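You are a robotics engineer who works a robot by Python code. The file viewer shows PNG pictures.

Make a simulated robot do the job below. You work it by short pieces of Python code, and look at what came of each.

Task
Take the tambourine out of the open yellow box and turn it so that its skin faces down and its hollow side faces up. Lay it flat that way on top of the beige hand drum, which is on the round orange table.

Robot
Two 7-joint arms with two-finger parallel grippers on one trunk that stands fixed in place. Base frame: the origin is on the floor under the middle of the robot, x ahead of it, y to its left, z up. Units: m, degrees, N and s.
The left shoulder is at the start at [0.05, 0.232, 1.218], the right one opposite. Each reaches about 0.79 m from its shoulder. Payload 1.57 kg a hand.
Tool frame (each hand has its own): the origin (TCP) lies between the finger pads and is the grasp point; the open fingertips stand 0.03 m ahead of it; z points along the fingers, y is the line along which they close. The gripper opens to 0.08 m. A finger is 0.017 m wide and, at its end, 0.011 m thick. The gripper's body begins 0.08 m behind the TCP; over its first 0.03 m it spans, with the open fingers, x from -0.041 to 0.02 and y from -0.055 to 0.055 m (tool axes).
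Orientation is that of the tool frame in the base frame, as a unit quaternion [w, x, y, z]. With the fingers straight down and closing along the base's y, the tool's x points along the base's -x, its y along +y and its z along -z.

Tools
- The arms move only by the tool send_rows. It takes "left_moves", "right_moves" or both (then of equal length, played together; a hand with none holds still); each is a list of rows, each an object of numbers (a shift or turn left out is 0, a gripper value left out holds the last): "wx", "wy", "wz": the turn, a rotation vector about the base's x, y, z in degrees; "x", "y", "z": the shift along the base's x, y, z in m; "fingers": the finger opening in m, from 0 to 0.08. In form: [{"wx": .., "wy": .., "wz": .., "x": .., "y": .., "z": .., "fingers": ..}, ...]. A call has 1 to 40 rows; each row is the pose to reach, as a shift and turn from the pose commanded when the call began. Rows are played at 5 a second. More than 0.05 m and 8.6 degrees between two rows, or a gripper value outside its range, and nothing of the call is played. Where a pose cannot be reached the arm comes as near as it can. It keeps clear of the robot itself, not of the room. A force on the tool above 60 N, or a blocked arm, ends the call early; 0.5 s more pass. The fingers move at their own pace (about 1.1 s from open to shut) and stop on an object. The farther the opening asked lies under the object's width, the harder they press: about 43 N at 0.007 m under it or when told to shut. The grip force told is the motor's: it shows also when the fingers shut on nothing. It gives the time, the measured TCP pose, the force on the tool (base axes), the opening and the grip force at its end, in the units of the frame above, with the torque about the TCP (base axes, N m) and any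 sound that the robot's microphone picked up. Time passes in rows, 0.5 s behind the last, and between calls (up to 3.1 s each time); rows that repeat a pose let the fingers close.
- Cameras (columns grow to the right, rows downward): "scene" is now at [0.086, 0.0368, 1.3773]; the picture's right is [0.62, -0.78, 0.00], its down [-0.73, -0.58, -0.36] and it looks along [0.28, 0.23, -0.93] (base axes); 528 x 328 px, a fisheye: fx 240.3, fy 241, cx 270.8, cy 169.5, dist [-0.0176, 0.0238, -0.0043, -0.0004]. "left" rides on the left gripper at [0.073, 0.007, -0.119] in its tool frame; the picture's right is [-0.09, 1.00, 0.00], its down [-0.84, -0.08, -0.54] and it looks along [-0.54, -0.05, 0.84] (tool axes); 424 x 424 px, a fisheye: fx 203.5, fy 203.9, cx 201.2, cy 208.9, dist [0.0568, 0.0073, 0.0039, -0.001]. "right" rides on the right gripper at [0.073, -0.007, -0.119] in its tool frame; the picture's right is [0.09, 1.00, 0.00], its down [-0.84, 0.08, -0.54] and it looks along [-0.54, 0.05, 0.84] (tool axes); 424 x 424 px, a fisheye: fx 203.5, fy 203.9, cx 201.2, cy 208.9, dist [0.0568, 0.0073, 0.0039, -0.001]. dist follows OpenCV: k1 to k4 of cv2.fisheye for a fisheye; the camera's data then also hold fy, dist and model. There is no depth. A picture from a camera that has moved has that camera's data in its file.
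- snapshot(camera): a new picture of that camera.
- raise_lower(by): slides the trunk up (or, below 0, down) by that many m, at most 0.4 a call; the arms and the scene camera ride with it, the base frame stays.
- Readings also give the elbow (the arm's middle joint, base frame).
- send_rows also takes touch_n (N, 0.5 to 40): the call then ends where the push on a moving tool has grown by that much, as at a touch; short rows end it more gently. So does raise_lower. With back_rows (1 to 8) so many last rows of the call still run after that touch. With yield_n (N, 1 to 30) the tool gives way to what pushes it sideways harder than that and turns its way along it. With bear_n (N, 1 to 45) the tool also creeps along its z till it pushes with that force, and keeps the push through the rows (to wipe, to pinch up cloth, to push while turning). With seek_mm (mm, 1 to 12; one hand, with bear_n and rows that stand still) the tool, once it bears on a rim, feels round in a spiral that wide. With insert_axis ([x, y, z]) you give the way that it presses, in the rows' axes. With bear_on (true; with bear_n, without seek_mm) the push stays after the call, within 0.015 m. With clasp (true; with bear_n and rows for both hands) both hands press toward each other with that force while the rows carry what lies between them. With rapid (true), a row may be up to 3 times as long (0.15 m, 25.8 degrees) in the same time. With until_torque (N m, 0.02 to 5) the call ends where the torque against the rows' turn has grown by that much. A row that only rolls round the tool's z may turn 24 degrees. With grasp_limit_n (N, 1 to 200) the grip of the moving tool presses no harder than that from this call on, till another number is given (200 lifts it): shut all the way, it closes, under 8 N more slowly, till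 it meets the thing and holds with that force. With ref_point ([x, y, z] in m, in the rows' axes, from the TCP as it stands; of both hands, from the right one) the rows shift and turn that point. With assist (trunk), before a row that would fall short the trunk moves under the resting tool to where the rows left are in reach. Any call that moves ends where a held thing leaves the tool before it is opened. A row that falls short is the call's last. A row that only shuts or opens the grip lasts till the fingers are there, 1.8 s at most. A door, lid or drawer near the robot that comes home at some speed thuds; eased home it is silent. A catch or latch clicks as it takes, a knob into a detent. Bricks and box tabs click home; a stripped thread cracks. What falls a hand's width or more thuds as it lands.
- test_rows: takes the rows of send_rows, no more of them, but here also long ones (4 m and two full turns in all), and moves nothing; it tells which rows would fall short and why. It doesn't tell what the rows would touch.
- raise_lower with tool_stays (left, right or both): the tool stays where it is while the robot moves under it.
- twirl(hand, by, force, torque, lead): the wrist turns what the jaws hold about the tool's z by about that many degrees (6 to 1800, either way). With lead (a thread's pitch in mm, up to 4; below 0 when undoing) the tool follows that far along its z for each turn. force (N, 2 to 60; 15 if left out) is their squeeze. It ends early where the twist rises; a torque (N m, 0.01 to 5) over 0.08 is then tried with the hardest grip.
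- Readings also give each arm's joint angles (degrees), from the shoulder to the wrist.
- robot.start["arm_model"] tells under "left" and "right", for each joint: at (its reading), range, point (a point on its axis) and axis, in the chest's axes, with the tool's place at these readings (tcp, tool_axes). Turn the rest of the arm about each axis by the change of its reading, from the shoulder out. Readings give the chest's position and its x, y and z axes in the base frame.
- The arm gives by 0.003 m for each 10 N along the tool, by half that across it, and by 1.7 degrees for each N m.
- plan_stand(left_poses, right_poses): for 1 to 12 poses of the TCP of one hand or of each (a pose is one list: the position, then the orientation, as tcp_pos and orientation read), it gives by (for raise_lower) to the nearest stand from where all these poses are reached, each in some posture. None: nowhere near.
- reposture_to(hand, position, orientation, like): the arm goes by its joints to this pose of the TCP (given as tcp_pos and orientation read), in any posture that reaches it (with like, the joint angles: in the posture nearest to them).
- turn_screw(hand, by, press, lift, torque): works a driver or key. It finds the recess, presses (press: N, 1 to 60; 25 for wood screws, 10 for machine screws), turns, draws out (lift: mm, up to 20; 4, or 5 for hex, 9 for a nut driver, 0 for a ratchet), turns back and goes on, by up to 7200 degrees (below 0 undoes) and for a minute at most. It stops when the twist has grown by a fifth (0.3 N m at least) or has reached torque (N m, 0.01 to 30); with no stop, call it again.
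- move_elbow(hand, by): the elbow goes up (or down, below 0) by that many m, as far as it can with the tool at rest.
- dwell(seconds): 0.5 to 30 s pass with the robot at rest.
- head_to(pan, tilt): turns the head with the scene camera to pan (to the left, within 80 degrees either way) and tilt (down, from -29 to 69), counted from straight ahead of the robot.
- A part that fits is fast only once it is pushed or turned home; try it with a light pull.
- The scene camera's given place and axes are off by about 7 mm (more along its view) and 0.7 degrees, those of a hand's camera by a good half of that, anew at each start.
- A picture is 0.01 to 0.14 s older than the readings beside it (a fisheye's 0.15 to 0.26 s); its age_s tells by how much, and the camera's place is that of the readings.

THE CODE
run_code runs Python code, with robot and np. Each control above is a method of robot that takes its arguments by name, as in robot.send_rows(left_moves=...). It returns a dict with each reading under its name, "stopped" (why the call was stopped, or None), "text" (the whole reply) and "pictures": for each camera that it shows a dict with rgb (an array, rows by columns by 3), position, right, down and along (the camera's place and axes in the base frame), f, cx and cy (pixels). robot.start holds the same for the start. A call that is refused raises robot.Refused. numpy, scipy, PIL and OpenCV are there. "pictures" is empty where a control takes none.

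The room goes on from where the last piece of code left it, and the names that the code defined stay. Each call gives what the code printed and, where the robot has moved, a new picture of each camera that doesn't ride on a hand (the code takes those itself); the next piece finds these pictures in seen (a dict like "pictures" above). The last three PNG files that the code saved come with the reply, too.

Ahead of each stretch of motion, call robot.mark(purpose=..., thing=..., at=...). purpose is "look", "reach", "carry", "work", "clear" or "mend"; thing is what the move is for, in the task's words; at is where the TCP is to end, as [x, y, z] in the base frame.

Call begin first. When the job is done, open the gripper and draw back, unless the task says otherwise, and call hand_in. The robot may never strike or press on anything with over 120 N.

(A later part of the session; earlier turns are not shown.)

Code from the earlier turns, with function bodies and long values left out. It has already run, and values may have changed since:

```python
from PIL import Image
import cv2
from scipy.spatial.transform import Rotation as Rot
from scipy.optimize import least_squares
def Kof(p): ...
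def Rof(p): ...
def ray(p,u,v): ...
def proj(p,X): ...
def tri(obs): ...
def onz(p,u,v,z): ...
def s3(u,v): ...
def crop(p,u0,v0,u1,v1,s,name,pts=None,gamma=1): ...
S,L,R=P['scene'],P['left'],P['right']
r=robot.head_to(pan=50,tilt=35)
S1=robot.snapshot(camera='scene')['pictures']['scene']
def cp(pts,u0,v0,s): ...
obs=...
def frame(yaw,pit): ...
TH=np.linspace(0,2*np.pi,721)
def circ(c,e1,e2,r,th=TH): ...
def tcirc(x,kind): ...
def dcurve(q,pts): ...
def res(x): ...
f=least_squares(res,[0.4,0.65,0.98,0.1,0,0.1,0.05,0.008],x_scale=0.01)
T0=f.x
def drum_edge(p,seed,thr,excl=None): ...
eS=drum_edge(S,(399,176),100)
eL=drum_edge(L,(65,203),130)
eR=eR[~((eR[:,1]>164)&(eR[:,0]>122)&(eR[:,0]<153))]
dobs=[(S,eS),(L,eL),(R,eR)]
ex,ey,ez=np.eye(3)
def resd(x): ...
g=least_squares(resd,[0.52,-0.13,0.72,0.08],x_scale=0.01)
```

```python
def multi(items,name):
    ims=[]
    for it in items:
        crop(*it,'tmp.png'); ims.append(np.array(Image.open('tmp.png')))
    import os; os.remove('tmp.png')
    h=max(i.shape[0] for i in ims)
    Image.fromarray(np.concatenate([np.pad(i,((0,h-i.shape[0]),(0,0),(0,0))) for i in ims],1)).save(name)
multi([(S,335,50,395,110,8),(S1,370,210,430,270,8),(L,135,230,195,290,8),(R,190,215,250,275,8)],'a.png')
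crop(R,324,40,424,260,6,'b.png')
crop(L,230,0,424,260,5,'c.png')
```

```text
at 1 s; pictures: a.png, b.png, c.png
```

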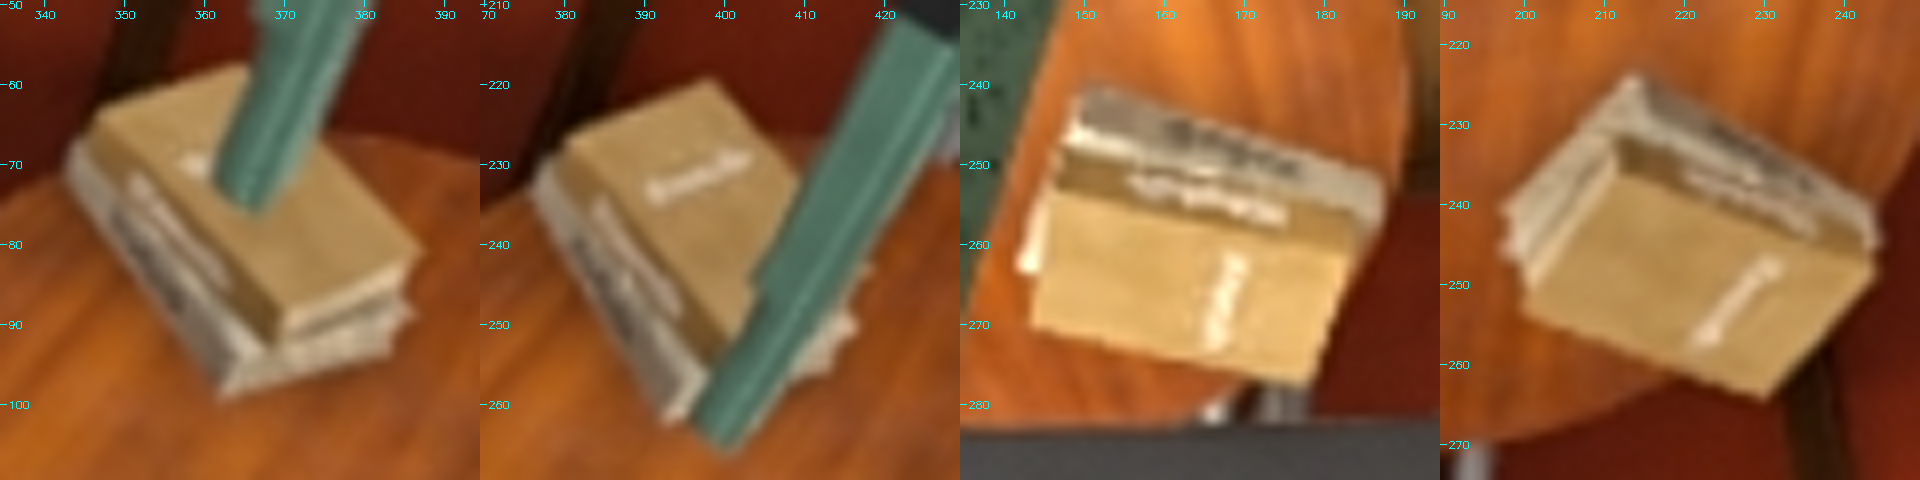

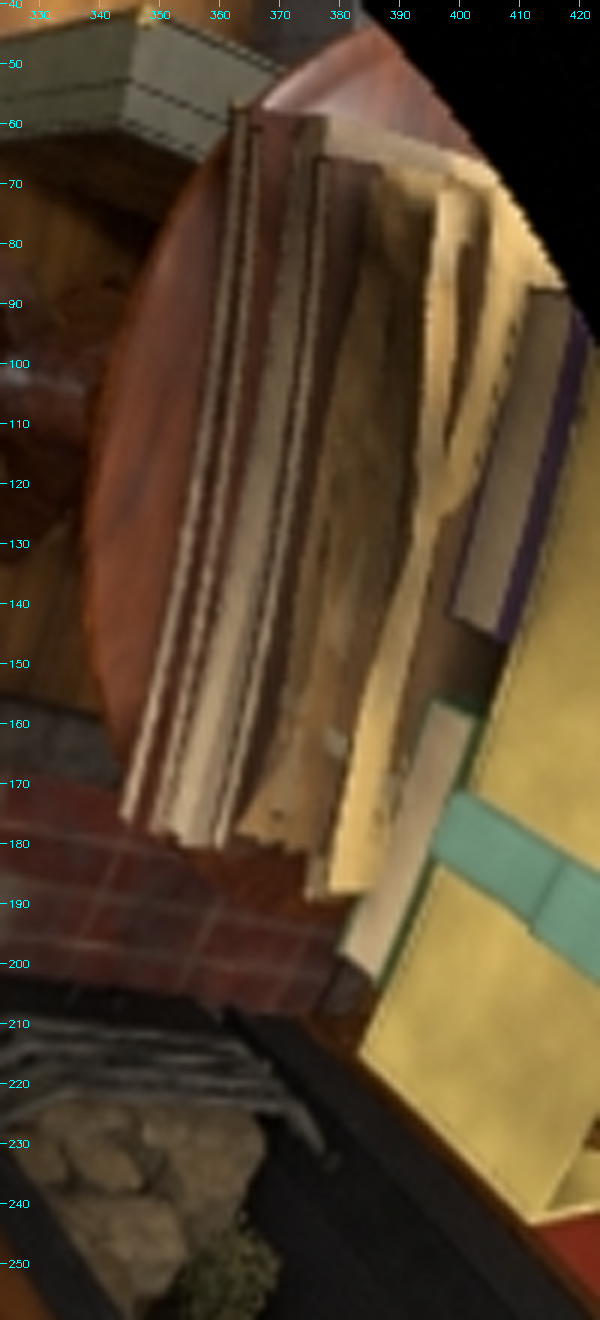

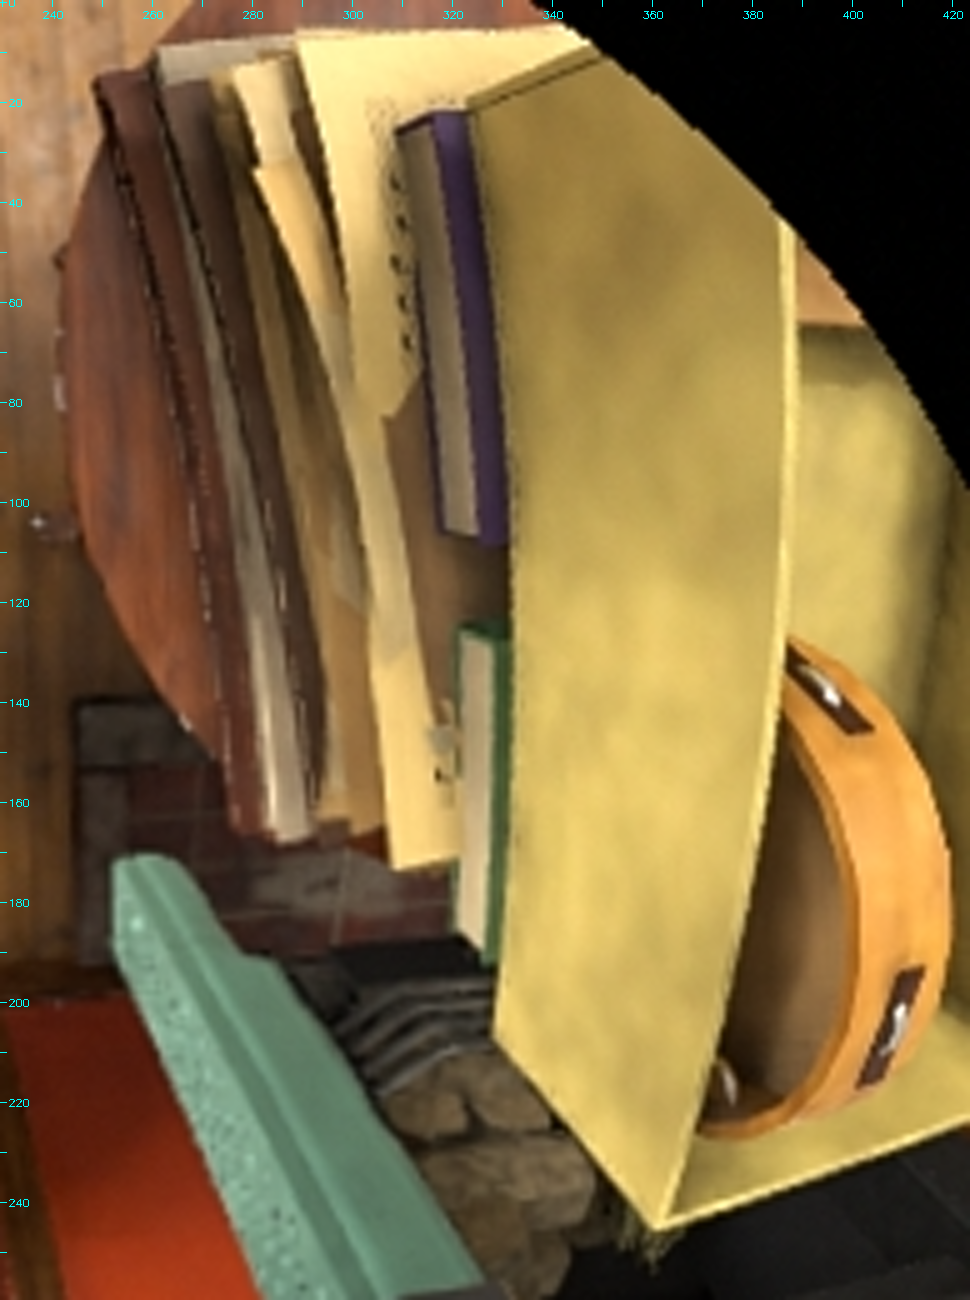

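```python
c1=lambda x,y,u0,v0,s: cp([(x,y)],u0,v0,s)[0]
bS=lambda x,y:('S',c1(x,y,335,50,8)); bS1=lambda x,y:('S1',c1(x-480,y,370,210,8)); bL=lambda x,y:('L',c1(x-960,y,135,230,8)); bR=lambda x,y:('R',c1(x-1440,y,190,215,8))
xS=lambda x,y:('S',c1(x,y,60,0,7)); xS1=lambda x,y:('S1',c1(x,y,110,90,7)); xL=lambda x,y:('L',c1(x,y,230,0,5)); xR=lambda x,y:('R',c1(x,y,324,40,6))
w=lambda n,x,y:(n,np.array(s3(x,y)))
pts={
'bk1':[bS(97,113),bS1(567,139),bL(1348,256),bR(1875,270)],
'bk2':[bS1(712,78),bL(1308,388),bR(1765,400)],
'bk3':[bS(423,250),bL(1030,322),bR(1523,310)],
'bk4':[bS(283,305),bL(1056,192),bR(1617,166)],
'bk5':[bS(222,397),bS1(668,422),bL(1085,85),bR(1633,73)],
'm1':[w('S',1227,275),w('S1',1317,753),w('R',527,771)],
'm2':[w('S',1222,290),w('S1',1311,768),w('R',527,753)],
'boxfb':[xS(1079,213),xS1(1046,640),xL(493,1035),xR(359,1053)],
'boxft':[xL(657,1229),xR(531,1224)],
'boxnb':[xS(516,791),xS1(412,1058),xL(470,109)],
'boxnt':[xS(354,567),xS1(316,812)],
'pur1':[xS(570,824),xS1(452,1108),xL(395,131),xR(529,287)],
'pur2':[xS(801,574),xS1(722,928),xL(439,533),xR(450,613)],
'gr1':[xS(851,505),xS1(784,876),xL(456,625),xR(431,700)],
'gr2':[xS(1053,323),xS1(1004,738),xL(453,930),xR(337,950)],
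'pap':[xS(1048,376),xS1(992,795),xL(392,870),xR(330,893)],
'jin':[xS(654,237),xS1(655,581),xL(828,690)],
}
pts.pop('pap')
cams={'S':(S,0),'S1':(S1,0),'L':(L,1),'R':(R,2)}
def corr(p,e):
    q=dict(p); R0=Rof(p); U,_,Vt=np.linalg.svd(R0); R0=U@Vt
    R1=R0@Rot.from_rotvec(e[3:]).as_matrix()
    q['position']=p['position']+R0@e[:3]; q['right'],q['down'],q['along']=R1.T; return q
names=list(pts)
X0=np.array([tri([(cams[n][0],*uv) for n,uv in pts[k]])[0] for k in names])
sig=np.array([[.005,.005,.008,.008,.008,.008],[.003,.003,.004,.005,.005,.005],[.003,.003,.004,.005,.005,.005]])
eL=cp([(280,225),(210,237),(165,275),(147,350),(155,420),(195,500),(260,575),(340,625),(420,643),(490,632),(540,585),(555,510),(540,430),(495,345),(430,280),(350,237)],30,160,10)
eS=cp([(360,160),(280,175),(215,230),(180,310),(175,380),(197,470),(245,560),(320,630),(410,664),(500,655),(575,610),(617,530),(625,440),(600,340),(545,250),(460,185)],360,135,10)
eR=cp([(430,431),(390,437),(360,463),(351,497),(358,532),(470,575),(497,553),(510,515),(500,475),(470,443)],0,0,3)
eS1=cp([(1215,978),(1235,956),(1268,947),(1300,955),(1325,977)],0,0,3)
dobs=[('S',eS),('L',eL),('R',eR),('S1',eS1)]
idn={id(S):'S',id(S1):'S1',id(L):'L'}
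tobs=[(idn[id(p)],k,q) for p,k,q in obs]
def unpack(x): return x[:18].reshape(3,6),x[18:26],x[26:30],x[30:].reshape(-1,3)
def resall(x,verbose=False):
    E,T,D,X=unpack(x); C={n:corr(p,E[i]) for n,(p,i) in cams.items()}
    out=[(E/sig).ravel()]
    for k,Xk in zip(names,X):
        for n,uv in pts[k]:
            out.append((proj(C[n],Xk)[0]-uv)/0.5)
            if verbose and np.abs(out[-1]).max()>2: print(k,n,out[-1]*.5)
    for n,k,q in tobs:
        out.append(dcurve(proj(C[n],tcirc(T,k)),q)/0.7)
        if verbose: print(n,k,np.round(out[-1]*.7,1))
    for n,q in dobs: out.append(dcurve(proj(C[n],circ(D[:3],ex,ey,D[3])),q)/0.7)
    g=dict(zip(names,X))
    out.append(np.array([g['boxfb'][2]-g['boxnb'][2],g['boxft'][2]-g['boxnt'][2],*(g['boxfb']-g['boxft'])[:2],*(g['boxnb']-g['boxnt'])[:2]])/0.003)
    return np.concatenate(out)
x0=np.concatenate([np.zeros(18),[0.4,0.65,0.98,0.1,0,0.1,0.04,0.008],[0.52,-0.135,0.72,0.083],X0.ravel()])
f=least_squares(resall,x0,x_scale=0.01,loss='soft_l1'); E,T,D,X=unpack(f.x)
resall(f.x,True)
print(E,T,np.degrees(T[3:5]),D,np.std(f.fun),sep='\n'); print(dict(zip(names,X)))
C={n:corr(p,E[i]) for n,(p,i) in cams.items()}
crop(C['L'],330,90,424,260,7,'a.png',[(tcirc(T,k)[::6],(0,0,255)) for k in ['fo','fi','bo']])
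crop(C['S1'],110,90,270,250,7,'b.png',[(tcirc(T,k)[::6],(0,0,255)) for k in ['fo','fi','bo']])
```

```text
L fo [ 1.5  0.6 -0.2 -0.8 -0.4  0.3  0.2 -0.2 -0.3 -0.2  0.2  0.2]
L fi [ 1.4 -0.1 -0.1 -0.5 -0.4  0.5  0.3  0.3 -0.   0.2  1. ]
L bo [ 0.2 -0.6 -0.8 -0.1  0.4  0.4  0.6  0.3  0.2]
S1 fi [-0.3 -0.1 -0.3 -0.   0.3 -0.3 -1.9]
S1 fo [ 0.8 -0.3 -0.9]
S1 bo [-0.1 -0.2 -0.3 -0.2 -0.3]
S fi [-0.3 -0.4  0.1  0.1  0.2 -0.4 -2.2]
S bo [-0.1  0.2  0.2 -0.3 -0.8]
[[ 0.0035 -0.0031 -0.0018  0.0028 -0.0158 -0.0023]
 [-0.0009 -0.0027 -0.001  -0.0003 -0.0042  0.0013]
 [ 0.0008  0.0004  0.0063 -0.0024 -0.0021 -0.0097]]
[0.3956 0.6565 0.9735 0.1563 0.0583 0.0902 0.0376 0.007 ]
[8.9571 3.3421]
[ 0.5191 -0.1274  0.741   0.0839]
0.6530971008363885
{'bk1': array([0.8014, 0.2467, 0.7471]), 'bk2': array([0.9007, 0.2106, 0.7448]), 'bk3': array([0.8452, 0.0798, 0.7451]), 'bk4': array([0.7563, 0.1169, 0.7409]), 'bk5': array([0.7426, 0.123 , 0.6833]), 'm1': array([ 0.9427, -0.0187,  0.6835]), 'm2': array([ 0.8976, -0.0204,  0.6923]), 'boxfb': array([0.5161, 0.6523, 0.8802]), 'boxft': array([0.5151, 0.6529, 1.0213]), 'boxnb': array([0.1254, 0.5929, 0.8777]), 'boxnt': array([0.1288, 0.5928, 1.0213]), 'pur1': array([0.1316, 0.5732, 0.858 ]), 'pur2': array([0.2856, 0.5982, 0.8532]), 'gr1': array([0.3259, 0.6098, 0.854 ]), 'gr2': array([0.4747, 0.6374, 0.8449]), 'jin': array([0.3061, 0.6457, 1.0194])}
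at 1 s; pictures: a.png, b.png
```

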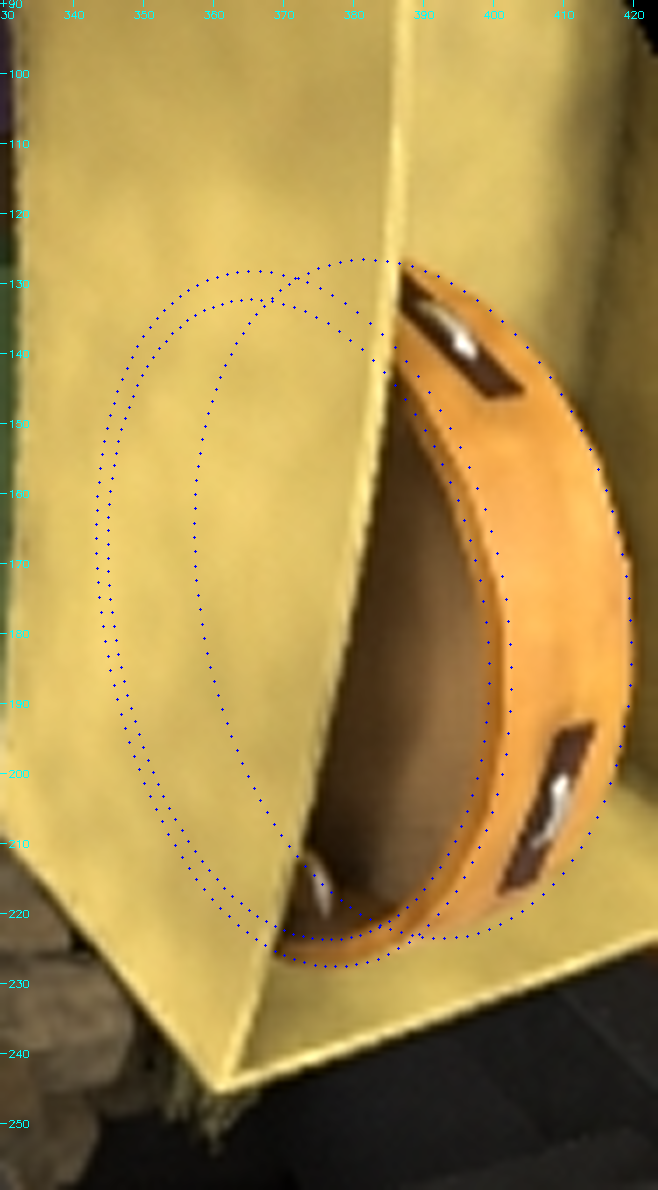

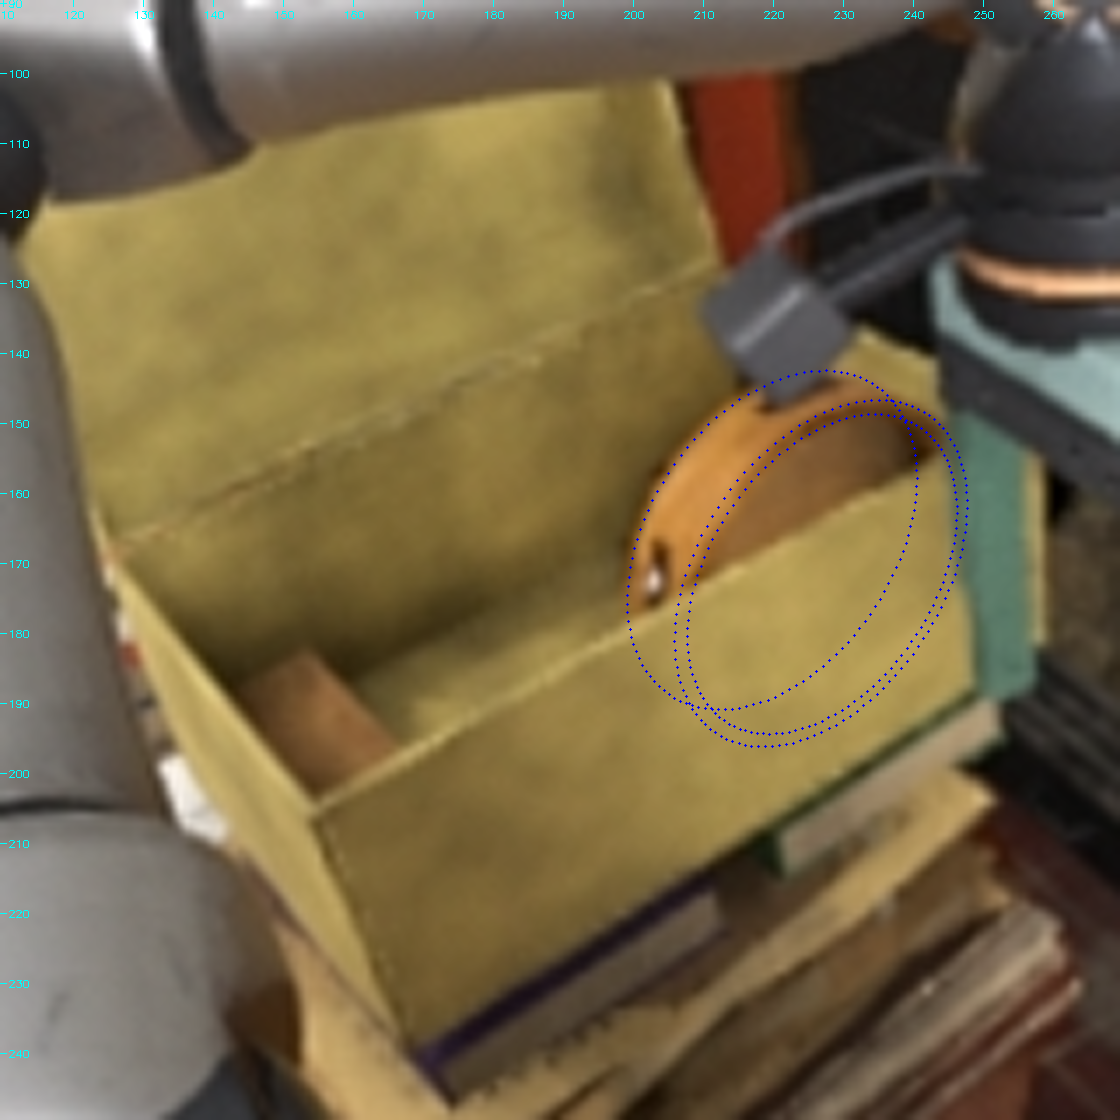

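```python
def oncyl(p,uv,T,r):
    a,e1,e2=frame(T[3],T[4]); d=ray(p,*uv); o=p['position']-T[:3]
    d2=np.array([d@e1,d@e2]); o2=np.array([o@e1,o@e2])
    t=np.sort(np.roots([d2@d2,2*d2@o2,o2@o2-r*r]).real)[0]; q=o+t*d
    return np.degrees(np.arctan2(q@e1,q@e2)),q@a
for q in [(487,398),(525,390),(565,728),(595,722),(500,892),(533,885),(455,335),(557,805)]:
    print(q,oncyl(C['L'],c1(*q,330,90,7),T,T[5]))
def Rq(q): return Rot.from_quat([q[1],q[2],q[3],q[0]])
def qR(R_): q=R_.as_quat(); return [float(q[3]),*map(float,q[:3])]
p0=np.array(robot.start['left_tcp_pos']); R0=Rq(robot.start['left_orientation'])
for q in [(757,518),(795,516),(835,573),(853,578),(905,810),(978,775),(465,545),(437,546),(395,610),(380,617),(325,820),(277,812)]:
    d=R0.inv().apply(ray(C['L'],*s3(*q))); o=R0.inv().apply(C['L']['position']-p0)
    print(q,o+d*(0.0085-o[0])/d[0])
def grasp(T,ang,depth):
    a,e1,e2=frame(T[3],0); an=np.radians(ang)
    y=np.sin(an)*e1+np.cos(an)*e2
    Rg=Rot.from_matrix(np.stack([np.cross(y,a),y,a],1))
    return T[:3]+y*(T[5]-T[7]/2)+a*depth,Rg
pg,Rg=grasp(T,-18,0.0); pp,_=grasp(T,-18,-0.09)
print(pg,pp,qR(Rg))
for psi in [0,30,45,60,90]:
    Rf=Rot.from_euler('z',psi,degrees=True)*Rq([0,0,1,0]); pf=D[:3]+Rf.apply([0,0.088,-0.04])
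    print(psi,pf,robot.plan_stand(left_poses=[[*map(float,pf),*qR(Rf)]])['text'])
print(robot.plan_stand(left_poses=[[*map(float,pg),*qR(Rg)],[*map(float,pp),*qR(Rg)],[*map(float,pg+[0,0,.18]),*qR(Rg)]])['text'])
def row(p,Rr,pc,Rc,f=None):
    w_=np.degrees((Rr*Rc.inv()).as_rotvec()); d=p-pc
    r_=dict(x=float(d[0]),y=float(d[1]),z=float(d[2]),wx=float(w_[0]),wy=float(w_[1]),wz=float(w_[2]))
    if f is not None: r_['fingers']=float(f)
    return r_
print(robot.test_rows(left_moves=[row(pp,Rg,p0,R0),row(pg,Rg,p0,R0),row(pg+[0,0,.18],Rg,p0,R0)])['text'])
```

```text
(487, 398) (np.float64(-57.864332103035565), np.float64(0.015044629496787518))
(525, 390) (np.float64(-58.38263363032311), np.float64(0.02753070552913879))
(565, 728) (np.float64(-10.8530534324406), np.float64(0.017669158509158584))
(595, 722) (np.float64(-10.71995751636575), np.float64(0.027291206779010903))
(500, 892) (np.float64(18.836282642754544), np.float64(0.01760855542732195))
(533, 885) (np.float64(19.417540801455267), np.float64(0.029111741754926306))
(455, 335) (np.float64(-70.06795305570914), np.float64(0.01980504268072505))
(557, 805) (np.float64(1.5786772161052816), np.float64(0.021218548622102255))
(757, 518) [0.0085 0.0409 0.0346]
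(795, 516) [0.0085 0.0515 0.0343]
(835, 573) [0.0085 0.0519 0.0011]
(853, 578) [ 0.0085  0.0552 -0.0017]
(905, 810) [ 0.0085  0.0411 -0.0664]
(978, 775) [ 0.0085  0.055  -0.0621]
(465, 545) [ 0.0085 -0.0393  0.0332]
(437, 546) [ 0.0085 -0.0478  0.0346]
(395, 610) [ 0.0085 -0.0498  0.0007]
(380, 617) [ 0.0085 -0.0528 -0.0019]
(325, 820) [ 0.0085 -0.0436 -0.0616]
(277, 812) [ 0.0085 -0.053  -0.0602]
[0.3691 0.6523 1.0559] [0.3831 0.5634 1.0559] [0.05574287963225778, -0.16481336207049424, 0.687631118902439, 0.7049061862193463]
0 [ 0.5191 -0.0394  0.781 ] by: -0.2
30 [ 0.4751 -0.0511  0.781 ] by: -0.2
45 [ 0.4568 -0.0651  0.781 ] by: -0.2
60 [ 0.4429 -0.0834  0.781 ] by: -0.2
90 [ 0.4311 -0.1274  0.781 ] by: -0.1
by: 0.0
every row is in reach
at 1 s; pictures: scene
```

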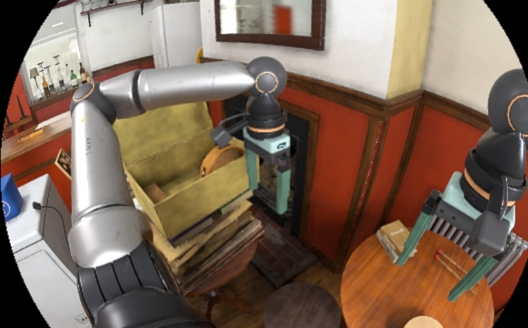

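```python
pg,Rg=grasp(T,-22,-0.002); pp,_=grasp(T,-22,-0.09)
pr0=np.array(robot.start['right_tcp_pos']); Rr0=Rq(robot.start['right_orientation'])
prA=np.array([0.30,-0.36,1.19])
for psi in [30,45,60,75]:
    Rf=Rot.from_euler('z',psi,degrees=True)*Rq([0,0,1,0]); pf=D[:3]+Rf.apply([0,0.088,-0.04])
    way=[(pp,Rg),(pg,Rg),(pg+[0,0,.18],Rg),(pf+[0,0,.26],Rf),(pf+[0,0,.2],Rf)]
    rr=[row(pr0,Rr0,pr0,Rr0)]*2+[row(prA,Rr0,pr0,Rr0)]*3
    t=robot.test_rows(left_moves=[row(a,b,p0,R0) for a,b in way],right_moves=rr)
    print(psi,t['text'],[k for k in t])
```

```text
30 left hand would fall short: row 4, 5 (row 4: joint 2, 6 at its end (1 is at the shoulder); short by 0.382 m and 47.0 degrees; another posture of the arm reaches the last pose; with assist the robot looks for a place from which the rows are in reach) ['stopped', 'text', 'left hand would fall short', 'pictures']
45 left hand would fall short: row 4, 5 (row 4: joint 2, 6 at its end (1 is at the shoulder); short by 0.412 m and 51.0 degrees; another posture of the arm reaches the last pose; with assist the robot looks for a place from which the rows are in reach) ['stopped', 'text', 'left hand would fall short', 'pictures']
60 left hand would fall short: row 4, 5 (row 4: joint 2, 6 at its end (1 is at the shoulder); short by 0.454 m and 58.0 degrees; another posture of the arm reaches the last pose; with assist the robot looks for a place from which the rows are in reach) ['stopped', 'text', 'left hand would fall short', 'pictures']
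75 left hand would fall short: row 4, 5 (row 4: joint 2, 6 at its end (1 is at the shoulder); short by 0.503 m and 66.0 degrees; the last pose is in reach with the trunk moved by 0.05 m; with assist the robot looks for a place from which the rows are in reach) ['stopped', 'text', 'left hand would fall short', 'pictures']
at 1 s; pictures: scene
```

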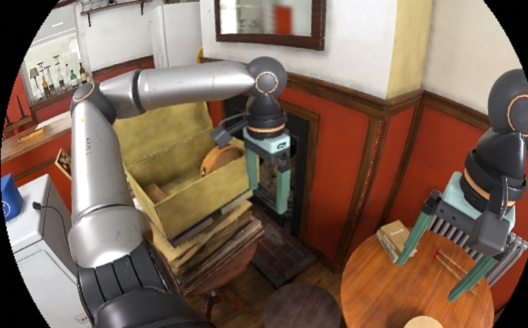

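```python
AM={h:{k:np.array(v) for k,v in robot.start['arm_model'][h].items()} for h in ['left','right']}
def fk(h,q,chest=np.array([0,0,1.2188]),full=False):
    m=AM[h]; Rm=np.eye(3); t=np.zeros(3); P_=[];A_=[]
    for i in range(7):
        pt=Rm@m['point'][i]+t; ax=Rm@m['axis'][i]; ax/=np.linalg.norm(ax); P_.append(pt+chest);A_.append(ax)
        Ri=Rot.from_rotvec(ax*np.radians(q[i]-m['at'][i])).as_matrix()
        Rm=Ri@Rm; t=Ri@(t-pt)+pt
    p=Rm@m['tcp']+t+chest; Rt=Rm@m['tool_axes'].T
    return (p,Rt,np.array(P_),np.array(A_)) if full else (p,Rt)
def ik(h,p,Rt,q,chest=np.array([0,0,1.2188]),it=40,lim=True):
    q=np.array(q,float); lo,hi=AM[h]['range'].T
    for _ in range(it):
        pc,Rc,P_,A_=fk(h,q,chest,True)
        e=np.concatenate([p-pc,0.3*Rot.from_matrix(Rt.as_matrix()@Rc.T).as_rotvec()])
        if np.linalg.norm(e)<2e-4: break
        J=np.concatenate([np.cross(A_,pc-P_).T,0.3*A_.T])
        dq=J.T@np.linalg.solve(J@J.T+1e-4*np.eye(6),e)
        dq*=min(1,0.4/np.abs(dq).max()); q+=np.degrees(dq)
        if lim: q=np.clip(q,lo,hi)
    return q,np.linalg.norm(e)
def sols(h,p,Rt,n=60,chest=np.array([0,0,1.2188])):
    rg=np.random.default_rng(0); lo,hi=AM[h]['range'].T; out=[]
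    for _ in range(n):
        q,e=ik(h,p,Rt,rg.uniform(lo,hi),chest)
        if e<1e-3: out.append(q)
    out.sort(key=lambda q:(q[5]>0,q[1])); return out
q0=np.array(robot.start['left_joint angles'])
Rf=Rot.from_euler('z',45,degrees=True)*Rq([0,0,1,0]); pf=D[:3]+Rf.apply([0,0.088,-0.04])
for nm,(a,b) in dict(grasp=(pg,Rg),lift=(pg+[0,0,.18],Rg),fin=(pf+[0,0,.2],Rf)).items():
    print(nm)
    for q in sols('left',a,b)[::2]: print(np.round(q),np.round(fk('left',q,full=True)[2][3],2))
q=q0.copy(); cur=(p0,R0)
for a,b in [(pp,Rg),(pg,Rg),(pg+[0,0,.18],Rg),(pf+[0,0,.26],Rf),(pf+[0,0,.2],Rf)]:
    for s in np.linspace(0,1,21)[1:]:
        q,e=ik('left',cur[0]+(a-cur[0])*s,Rot.from_rotvec((b*cur[1].inv()).as_rotvec()*s)*cur[1],q)
        if round(s*20)%5==0: print(np.round(q),round(e,3))
    cur=(a,b); print()
```

```text
grasp
[  63.  -15.   87.   90. -164.  -24.   34.] [0.31 0.17 1.09]
[  63.  -15.   87.   90. -164.  -24.   34.] [0.31 0.17 1.09]
[ 72. -15. 100.  90. 164. -24.  58.] [0.33 0.18 1.13]
[ 77. -14. 105.  90. 152. -26.  67.] [0.33 0.18 1.15]
[ 88. -10. 120.  90. 124. -34.  85.] [0.34 0.2  1.2 ]
[ 94.  -5. 128.  90. 112. -41.  91.] [0.34 0.22 1.23]
[ 28.   1.  42.  90. -94. -56.  -4.] [0.2  0.25 0.97]
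[106.   8. 147.  90.  90. -60.  96.] [0.33 0.29 1.28]
[  12.   48.   -7.   90.  -43. -104.   14.] [0.11 0.45 1.03]
[ 106.   64. -147.   90.   29. -110.   67.] [0.19 0.49 1.24]
[  29.   67.  -43.   90.  -15. -114.   34.] [0.12 0.5  1.12]
[  92.   70. -125.   90.   17. -114.   59.] [0.17 0.5  1.21]
[-64. 147.  -9.  90.  65. -86.  90.] [0.28 0.4  1.31]
[  72.  -15.  100.   90.  -15.   24. -123.] [0.32 0.18 1.13]
[  76.  -14.  105.   90.  -28.   26. -113.] [0.33 0.18 1.15]
[ 93.  -6. 126.  90. -66.  39. -90.] [0.34 0.22 1.22]
lift
[ 96. -17.  94.  99. 164. -18.  33.] [0.34 0.16 1.25]
[  88.  -17.   85.   99. -164.  -18.    6.] [0.34 0.16 1.21]
[  88.  -17.   85.   99. -164.  -18.    6.] [0.34 0.16 1.21]
[101. -17. 100.  99. 147. -20.  47.] [0.33 0.17 1.27]
[  72.  -13.   66.   99. -118.  -29.  -28.] [0.33 0.18 1.13]
[ 48.   5.  38.  99. -86. -58. -37.] [0.28 0.27 1.04]
[ 35.  31.  16.  99. -64. -87. -29.] [0.21 0.39 1.02]
[  31.   53.   -1.   99.  -43. -106.  -15.] [0.16 0.47 1.08]
[  95.  -17.   93.   99.  -12.   17. -150.] [0.34 0.16 1.24]
[  89.  -17.   86.   99.   14.   17. -172.] [0.34 0.16 1.21]
[  89.  -17.   86.   99.   14.   17. -172.] [0.34 0.16 1.21]
[ 83. -17.  79.  99.  34.  20. 172.] [0.34 0.17 1.19]
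[ 72. -13.  67.  99.  61.  28. 153.] [0.33 0.18 1.14]
[ 50.   3.  40.  99.  92.  56. 143.] [0.28 0.26 1.04]
[ 36.  29.  17.  99. 115.  85. 151.] [0.21 0.38 1.02]
[ 33.  61. -10.  99. 146. 111. 172.] [0.14 0.49 1.11]
[ -26.  128.    0.   99. -137.  105. -125.] [0.15 0.46 1.37]
fin
[ 114.  -14. -133.   67.  136.  -60.  104.] [0.31 0.15 1.32]
[  62.  -11.  -52.   67.   44. -113.  104.] [0.31 0.16 1.09]
[ 102.   -6. -114.   67.  112.  -72.  113.] [0.34 0.18 1.27]
[ 80.  -3. -81.  67.  77. -95. 115.] [0.34 0.19 1.17]
[ 86.  -3. -90.  67.  87. -88. 115.] [0.34 0.2  1.2 ]
[ 111.  -12. -129.   67.  -49.   62.  -74.] [0.32 0.15 1.31]
[  63.  -11.  -54.   67. -134.  112.  -75.] [0.31 0.16 1.1 ]
[ 107.   -9. -123.   67.  -58.   67.  -70.] [0.33 0.17 1.29]
[  74.   -5.  -72.   67. -112.  101.  -67.] [0.33 0.19 1.15]
[-10. 123.  14. 122. 100. -87.  44.] 0.0
[-24. 134.  10. 123.  83. -87.  62.] 0.0
[-43. 143.   7. 115.  72. -92.  80.] 0.0
[ -65.  147.    7.   97.   66. -103.   90.] 0.0

[ -64.  145.    4.   96.   64. -100.   89.] 0.0
[-63. 143.   2.  94.  62. -98.  88.] 0.0
[-63. 141.   0.  92.  60. -95.  87.] 0.0
[-63. 140.  -2.  90.  58. -93.  86.] 0.0

[-53. 140.  -5.  95.  57. -93.  82.] 0.0
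[-44. 141.  -9.  98.  58. -93.  77.] 0.0
[-36. 143. -11.  99.  58. -93.  72.] 0.0
[-29. 145. -13.  99.  59. -91.  66.] 0.0

[ -34.  147.   19.  106.   86. -106.   74.] 0.0
[ -56.  147.   58.   99.  101. -115.   94.] 0.019
[ -66.  147.   75.   90.  107. -104.  111.] 0.132
[-66. 147.  74.  87. 109. -76. 123.] 0.269

[-66. 147.  73.  87. 108. -74. 123.] 0.273
[-66. 147.  71.  88. 108. -72. 124.] 0.278
[-66. 147.  70.  89. 107. -70. 124.] 0.283
[-66. 147.  68.  89. 106. -68. 125.] 0.288
at 1 s; pictures: none, as the robot has not moved
```

```python
pp1,_=grasp(T,-22,-0.14); pp1=pp1+[0,0,0.01]
def jpath(qa,qb,n=9,held=False):
    for s in np.linspace(0,1,n):
        q=qa+(qb-qa)*s; p,Rt,P_,A_=fk('left',q,full=True)
        print(np.round(q),'tcp',np.round(p,3),'z',np.round(Rt[:,2],2),'y',np.round(Rt[:,1],2),'elb',np.round(P_[3],2))
for like in [[20,20,20,95,-70,-80,0],[12,40,0,90,-50,-104,14]]:
    qa,e=ik('left',pp1,Rg,like); print('cand',e); jpath(q0,qa)
ql,e=ik('left',pg+[0,0,.18],Rg,[35,31,16,99,-64,-87,-29])
for psi in [20,45]:
    Rf=Rot.from_euler('z',psi,degrees=True)*Rq([0,0,1,0]); pf=D[:3]+Rf.apply([0,0.088,-0.04])
    qf,e=ik('left',pf+[0,0,.26],Rf,[86,-3,-90,67,87,-88,115]); print('carry',psi,e); jpath(ql,qf)
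q=ql.copy(); cur=(pg+[0,0,.18],Rg)
for a,b in [(pf+[0,0,.26],Rf),(pf+[0,0,.2],Rf)]:
    for s in np.linspace(0,1,21)[1:]:
        q,e=ik('left',cur[0]+(a-cur[0])*s,Rot.from_rotvec((b*cur[1].inv()).as_rotvec()*s)*cur[1],q)
        if round(s*20)%2==0: print(np.round(q),round(e,3))
    cur=(a,b); print()
```

```text
cand 2.2589617245747753e-06
[ -4. 113.  18. 118. 117. -90.  33.] tcp [0.327 0.361 1.139] z [-0.  0. -1.] y [-0.  1.  0.] elb [0.08 0.5  1.34]
[ -1. 100.  16. 116.  91. -91.  28.] tcp [0.377 0.435 1.124] z [ 0.24  0.15 -0.96] y [-0.03  0.99  0.15] elb [0.07 0.52 1.28]
[  1.  87.  15. 113.  66. -91.  23.] tcp [0.411 0.505 1.111] z [ 0.4   0.33 -0.86] y [-0.13  0.94  0.31] elb [0.07 0.53 1.21]
[  4.  74.  14. 111.  41. -91.  18.] tcp [0.428 0.563 1.096] z [ 0.45  0.52 -0.72] y [-0.27  0.85  0.45] elb [0.07 0.52 1.14]
[  7.  61.  12. 109.  16. -92.  13.] tcp [0.429 0.604 1.077] z [ 0.4   0.7  -0.59] y [-0.4   0.71  0.58] elb [0.09 0.49 1.08]
[ 10.  48.  11. 106.  -9. -92.   9.] tcp [0.42 0.62 1.06] z [ 0.29  0.84 -0.45] y [-0.49  0.53  0.69] elb [0.1  0.45 1.03]
[ 12.  35.   9. 104. -34. -92.   4.] tcp [0.407 0.609 1.047] z [ 0.14  0.94 -0.31] y [-0.51  0.34  0.79] elb [0.12 0.4  0.99]
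[ 15.  22.   8. 102. -59. -93.  -1.] tcp [0.394 0.572 1.047] z [-0.02  0.99 -0.16] y [-0.47  0.14  0.87] elb [0.14 0.34 0.96]
[ 18.   9.   6.  99. -85. -93.  -6.] tcp [0.385 0.513 1.064] z [-0.16  0.99 -0.  ] y [-0.37 -0.06  0.93] elb [0.16 0.28 0.95]
cand 0.00018905983286403319
[ -4. 113.  18. 118. 117. -90.  33.] tcp [0.327 0.361 1.139] z [-0.  0. -1.] y [-0.  1.  0.] elb [0.08 0.5  1.34]
[ -1. 103.  14. 116.  94. -93.  29.] tcp [0.358 0.439 1.118] z [ 0.14  0.18 -0.97] y [-0.04  0.98  0.18] elb [0.07 0.52 1.29]
[  2.  93.  10. 113.  71. -96.  25.] tcp [0.378 0.508 1.097] z [ 0.21  0.38 -0.9 ] y [-0.11  0.93  0.36] elb [0.07 0.53 1.24]
[   5.   82.    6.  111.   49. -100.   21.] tcp [0.387 0.563 1.077] z [ 0.22  0.56 -0.8 ] y [-0.2   0.83  0.53] elb [0.07 0.52 1.18]
[   8.   72.    2.  109.   26. -103.   17.] tcp [0.389 0.598 1.059] z [ 0.18  0.72 -0.67] y [-0.27  0.69  0.67] elb [0.08 0.51 1.13]
[  11.   62.   -2.  106.    4. -106.   13.] tcp [0.388 0.611 1.047] z [ 0.11  0.85 -0.52] y [-0.32  0.52  0.79] elb [0.1  0.49 1.08]
[  14.   51.   -6.  104.  -19. -109.    8.] tcp [0.387 0.6   1.042] z [ 0.02  0.94 -0.35] y [-0.34  0.34  0.88] elb [0.11 0.46 1.04]
[  16.   41.  -10.  102.  -41. -112.    4.] tcp [0.387 0.567 1.048] z [-0.07  0.98 -0.17] y [-0.35  0.14  0.92] elb [0.13 0.42 1.01]
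[  19.   31.  -14.   99.  -64. -115.    0.] tcp [0.385 0.513 1.064] z [-0.16  0.99  0.  ] y [-0.37 -0.06  0.93] elb [0.15 0.38 0.98]
carry 20 5.6175883299655275e-06
[ 35.  31.  16.  99. -64. -87. -29.] tcp [0.364 0.649 1.234] z [-0.16  0.99  0.  ] y [-0.37 -0.06  0.93] elb [0.21 0.39 1.03]
[ 42.  27.   3.  95. -44. -88. -15.] tcp [0.5   0.577 1.195] z [ 0.26  0.95 -0.2 ] y [-0.51  0.31  0.8 ] elb [0.24 0.37 1.04]
[ 49.  23. -10.  90. -25. -89.  -1.] tcp [0.602 0.459 1.166] z [ 0.57  0.73 -0.37] y [-0.45  0.66  0.6 ] elb [0.27 0.34 1.06]
[ 57.  18. -22.  85.  -6. -89.  13.] tcp [0.657 0.32  1.143] z [ 0.73  0.43 -0.53] y [-0.26  0.89  0.37] elb [0.3  0.32 1.08]
[ 64.  14. -35.  80.  14. -90.  27.] tcp [0.664 0.186 1.121] z [ 0.73  0.15 -0.67] y [-0.06  0.99  0.15] elb [0.32 0.29 1.11]
[ 71.  10. -48.  75.  33. -91.  41.] tcp [0.634 0.078 1.097] z [ 0.6  -0.04 -0.8 ] y [ 0.03  1.   -0.03] elb [0.33 0.27 1.14]
[ 78.   6. -61.  71.  52. -92.  55.] tcp [0.585 0.006 1.072] z [ 0.4  -0.11 -0.91] y [ 0.    0.99 -0.12] elb [0.34 0.25 1.17]
[ 85.   2. -74.  66.  71. -93.  69.] tcp [ 0.533 -0.032  1.051] z [ 0.19 -0.08 -0.98] y [-0.13  0.99 -0.11] elb [0.34 0.22 1.2 ]
[ 92.  -2. -87.  61.  91. -94.  83.] tcp [ 0.489 -0.045  1.041] z [ 0. -0. -1.] y [-0.34  0.94 -0.  ] elb [0.34 0.2  1.23]
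carry 45 6.746617558558426e-05
[ 35.  31.  16.  99. -64. -87. -29.] tcp [0.364 0.649 1.234] z [-0.16  0.99  0.  ] y [-0.37 -0.06  0.93] elb [0.21 0.39 1.03]
[ 42.  27.   3.  95. -44. -88. -11.] tcp [0.499 0.575 1.198] z [ 0.26  0.95 -0.19] y [-0.58  0.31  0.76] elb [0.24 0.36 1.04]
[ 49.  22.  -9.  91. -25. -89.   7.] tcp [0.601 0.454 1.174] z [ 0.59  0.72 -0.36] y [-0.54  0.68  0.49] elb [0.27 0.34 1.06]
[ 56.  18. -22.  87.  -6. -90.  25.] tcp [0.655 0.311 1.155] z [ 0.76  0.41 -0.5 ] y [-0.37  0.91  0.19] elb [0.3  0.32 1.08]
[ 64.  14. -35.  83.  13. -90.  43.] tcp [0.659 0.171 1.136] z [ 0.76  0.11 -0.64] y [-0.21  0.97 -0.08] elb [0.32 0.29 1.1 ]
[ 71.  10. -48.  79.  33. -91.  61.] tcp [0.624 0.058 1.112] z [ 0.63 -0.09 -0.77] y [-0.18  0.95 -0.26] elb [0.33 0.27 1.13]
[ 78.   5. -61.  75.  52. -92.  79.] tcp [ 0.568 -0.018  1.084] z [ 0.42 -0.16 -0.89] y [-0.29  0.91 -0.3 ] elb [0.34 0.24 1.17]
[ 85.   1. -74.  71.  71. -93.  97.] tcp [ 0.508 -0.056  1.058] z [ 0.2  -0.11 -0.97] y [-0.49  0.85 -0.2 ] elb [0.34 0.22 1.2 ]
[ 92.  -3. -86.  67.  91. -94. 115.] tcp [ 0.457 -0.065  1.041] z [ 0. -0. -1.] y [-0.71  0.71 -0.  ] elb [0.34 0.2  1.23]
[ 39.  22.  10. 104. -69. -99. -33.] 0.0
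[  43.   14.    5.  106.  -76. -110.  -34.] 0.0
[  46.   -0.    4.  105.  -86. -115.  -34.] 0.0
[  49.  -18.    8.  103.  -96. -115.  -28.] 0.0
[  51.  -23.    9.   99.  -99. -115.  -20.] 0.063
[  52.  -23.    8.   95.  -97. -115.  -11.] 0.152
[  53.  -23.    7.   92.  -94. -115.   -2.] 0.232
[  54.  -23.    5.   89.  -85. -115.   10.] 0.295
[  52.  -23.    0.   84.  -62. -115.   31.] 0.297
[  66.  -15.  -45.   67.   41. -115.  103.] 0.041

[  71.  -10.  -55.   67.   55. -115.  109.] 0.0
[  70.  -10.  -55.   67.   54. -114.  108.] 0.0
[  70.  -10.  -56.   68.   54. -114.  108.] 0.0
[  69.  -10.  -56.   68.   54. -113.  108.] 0.0
[  68.  -10.  -57.   68.   53. -112.  108.] 0.0
[  68.   -9.  -57.   68.   53. -112.  108.] 0.0
[  67.   -9.  -57.   68.   53. -111.  108.] 0.0
[  67.   -9.  -58.   67.   52. -111.  108.] 0.0
[  66.   -9.  -58.   67.   52. -110.  108.] 0.0
[  65.   -9.  -59.   67.   52. -109.  107.] 0.0
at 1 s; pictures: none, as the robot has not moved
```

```python
print('B: change during carry')
ql2,e=ik('left',pg+[0.01,-0.08,.18],Rg,[-29,145,-13,99,59,-91,66]); print(e)
jpath(ql2,qf)
print('A: shorter first leg')
for fr,pm,like in [(0.5,[0.41,0.43,1.10],[40,50,-30,110,20,-100,30]),(0.4,[0.42,0.44,1.11],[30,60,-20,110,40,-100,30])]:
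    Rm_=Rot.from_rotvec((Rg*R0.inv()).as_rotvec()*fr)*R0
    qa,e=ik('left',np.array(pm),Rm_,like); print(e); jpath(q0,qa,7)
for fr in [0.25,0.5,0.75]:
    Rm_=Rot.from_rotvec((Rg*R0.inv()).as_rotvec()*fr)*R0; pm=p0+(pp-p0)*fr
    print(fr)
    for q in sols('left',pm,Rm_,40):
        if q[5]<0: print(np.round(q),np.round(fk('left',q,full=True)[2][3],2))
```

```text
B: change during carry
0.0001698491134572125
[ -31.  147.   -1.  106.   64. -105.   68.] tcp [0.374 0.57  1.234] z [-0.16  0.99 -0.  ] y [-0.37 -0.06  0.93] elb [0.19 0.39 1.42]
[ -15.  128.  -11.  101.   68. -103.   74.] tcp [0.277 0.65  1.183] z [-0.42  0.85 -0.32] y [-0.62 -0.02  0.78] elb [0.12 0.47 1.39]
[   0.  109.  -22.   97.   71. -102.   80.] tcp [0.227 0.659 1.072] z [-0.5   0.59 -0.64] y [-0.78  0.    0.62] elb [0.07 0.51 1.31]
[  15.   91.  -33.   92.   74. -101.   86.] tcp [0.246 0.599 0.953] z [-0.45  0.28 -0.85] y [-0.88  0.04  0.48] elb [0.07 0.53 1.22]
[ 31.  72. -43.  87.  78. -99.  92.] tcp [0.317 0.485 0.877] z [-0.36  0.01 -0.93] y [-0.92  0.13  0.36] elb [0.12 0.51 1.14]
[ 46.  53. -54.  82.  81. -98.  98.] tcp [0.401 0.338 0.865] z [-0.3  -0.15 -0.94] y [-0.93  0.27  0.25] elb [0.19 0.46 1.1 ]
[ 61.  34. -65.  77.  84. -97. 104.] tcp [0.462 0.184 0.908] z [-0.26 -0.2  -0.95] y [-0.89  0.43  0.15] elb [0.28 0.38 1.11]
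[ 77.  16. -76.  72.  87. -95. 109.] tcp [0.478 0.046 0.977] z [-0.17 -0.14 -0.98] y [-0.81  0.59  0.06] elb [0.33 0.29 1.16]
[ 92.  -3. -86.  67.  91. -94. 115.] tcp [ 0.457 -0.065  1.041] z [ 0. -0. -1.] y [-0.71  0.71 -0.  ] elb [0.34 0.2  1.23]
A: shorter first leg
0.017136067219937396
[ -4. 113.  18. 118. 117. -90.  33.] tcp [0.327 0.361 1.139] z [-0.  0. -1.] y [-0.  1.  0.] elb [0.08 0.5  1.34]
[ 15. 104.  -3. 117. 108. -94.  36.] tcp [0.314 0.413 1.111] z [-0.01 -0.   -1.  ] y [-0.19  0.98 -0.  ] elb [0.05 0.52 1.29]
[ 34.  96. -25. 116. 100. -98.  40.] tcp [0.313 0.43  1.072] z [-0.04 -0.01 -1.  ] y [-0.28  0.96 -0.  ] elb [0.05 0.53 1.25]
[  53.   87.  -46.  114.   92. -103.   43.] tcp [0.327 0.423 1.04 ] z [-0.08  0.04 -1.  ] y [-0.28  0.96  0.06] elb [0.08 0.53 1.21]
[  73.   78.  -67.  113.   83. -107.   47.] tcp [0.354 0.411 1.028] z [-0.1   0.18 -0.98] y [-0.23  0.95  0.2 ] elb [0.13 0.52 1.2 ]
[  92.   69.  -89.  112.   75. -111.   50.] tcp [0.386 0.409 1.045] z [-0.05  0.41 -0.91] y [-0.18  0.89  0.42] elb [0.17 0.5  1.22]
[ 111.   60. -110.  110.   66. -115.   54.] tcp [0.417 0.426 1.096] z [ 0.03  0.69 -0.72] y [-0.22  0.71  0.67] elb [0.2  0.48 1.27]
0.014744484967025146
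[ -4. 113.  18. 118. 117. -90.  33.] tcp [0.327 0.361 1.139] z [-0.  0. -1.] y [-0.  1.  0.] elb [0.08 0.5  1.34]
[ 14. 105.  -1. 116. 108. -94.  34.] tcp [0.32  0.415 1.12 ] z [ 0.02  0.01 -1.  ] y [-0.16  0.99  0.  ] elb [0.05 0.52 1.3 ]
[ 32.  97. -20. 114. 100. -98.  36.] tcp [0.32 0.44 1.09] z [ 0.01  0.01 -1.  ] y [-0.25  0.97  0.01] elb [0.05 0.53 1.25]
[  49.   89.  -38.  112.   92. -103.   38.] tcp [0.335 0.443 1.063] z [-0.02  0.04 -1.  ] y [-0.26  0.97  0.05] elb [0.07 0.53 1.22]
[  67.   81.  -57.  110.   83. -107.   39.] tcp [0.362 0.436 1.052] z [-0.03  0.15 -0.99] y [-0.22  0.96  0.15] elb [0.11 0.52 1.2 ]
[  85.   73.  -76.  108.   75. -111.   41.] tcp [0.395 0.431 1.065] z [-0.01  0.33 -0.94] y [-0.17  0.93  0.33] elb [0.16 0.51 1.21]
[ 103.   64.  -94.  106.   67. -115.   43.] tcp [0.427 0.436 1.108] z [ 0.05  0.57 -0.82] y [-0.18  0.81  0.56] elb [0.19 0.49 1.25]
0.25
[  62.  -21.   38.  122.  -85. -115.  -81.] [0.3  0.14 1.1 ]
[  62.  -21.   38.  122.  -85. -115.  -81.] [0.3  0.14 1.1 ]
[ 122.   77. -106.  122.   86. -114.   46.] [0.12 0.52 1.26]
[-13. 118.  19. 122.  97. -92.  45.] [0.1  0.49 1.36]
[ -7. 147.  -3. 122. 115. -63.  37.] [0.1  0.39 1.46]
0.5
[  40.  -10.   24.  123.  -72. -108.  -59.] [0.25 0.19 1.01]
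[  37.   -3.   19.  123.  -67. -115.  -56.] [0.24 0.23 0.99]
[  37.   -3.   19.  123.  -67. -115.  -56.] [0.24 0.23 0.99]
[-24. 134.  10. 123.  83. -87.  62.] [0.15 0.44 1.4 ]
[-22. 146.   2. 123.  90. -74.  63.] [0.16 0.4  1.44]
0.75
[ 36. -23.  38. 115. -87. -68. -39.] [0.23 0.13 1.01]
[122. -23. 142. 115. 120. -29.  73.] [0.29 0.13 1.35]
[ 36. -23.  37. 115. -86. -68. -39.] [0.22 0.13 1.  ]
[125. -19. 147. 115. 113. -34.  77.] [0.29 0.15 1.37]
[  22.    6.   14.  115.  -67. -100.  -31.] [0.18 0.27 0.96]
[ -49.  126.   24.  115.   60. -109.   73.] [0.2  0.46 1.32]
[-42. 147.   4. 115.  74. -89.  81.] [0.23 0.39 1.39]
[-42. 147.   4. 115.  74. -89.  81.] [0.23 0.39 1.39]
at 1 s; pictures: none, as the robot has not moved
```

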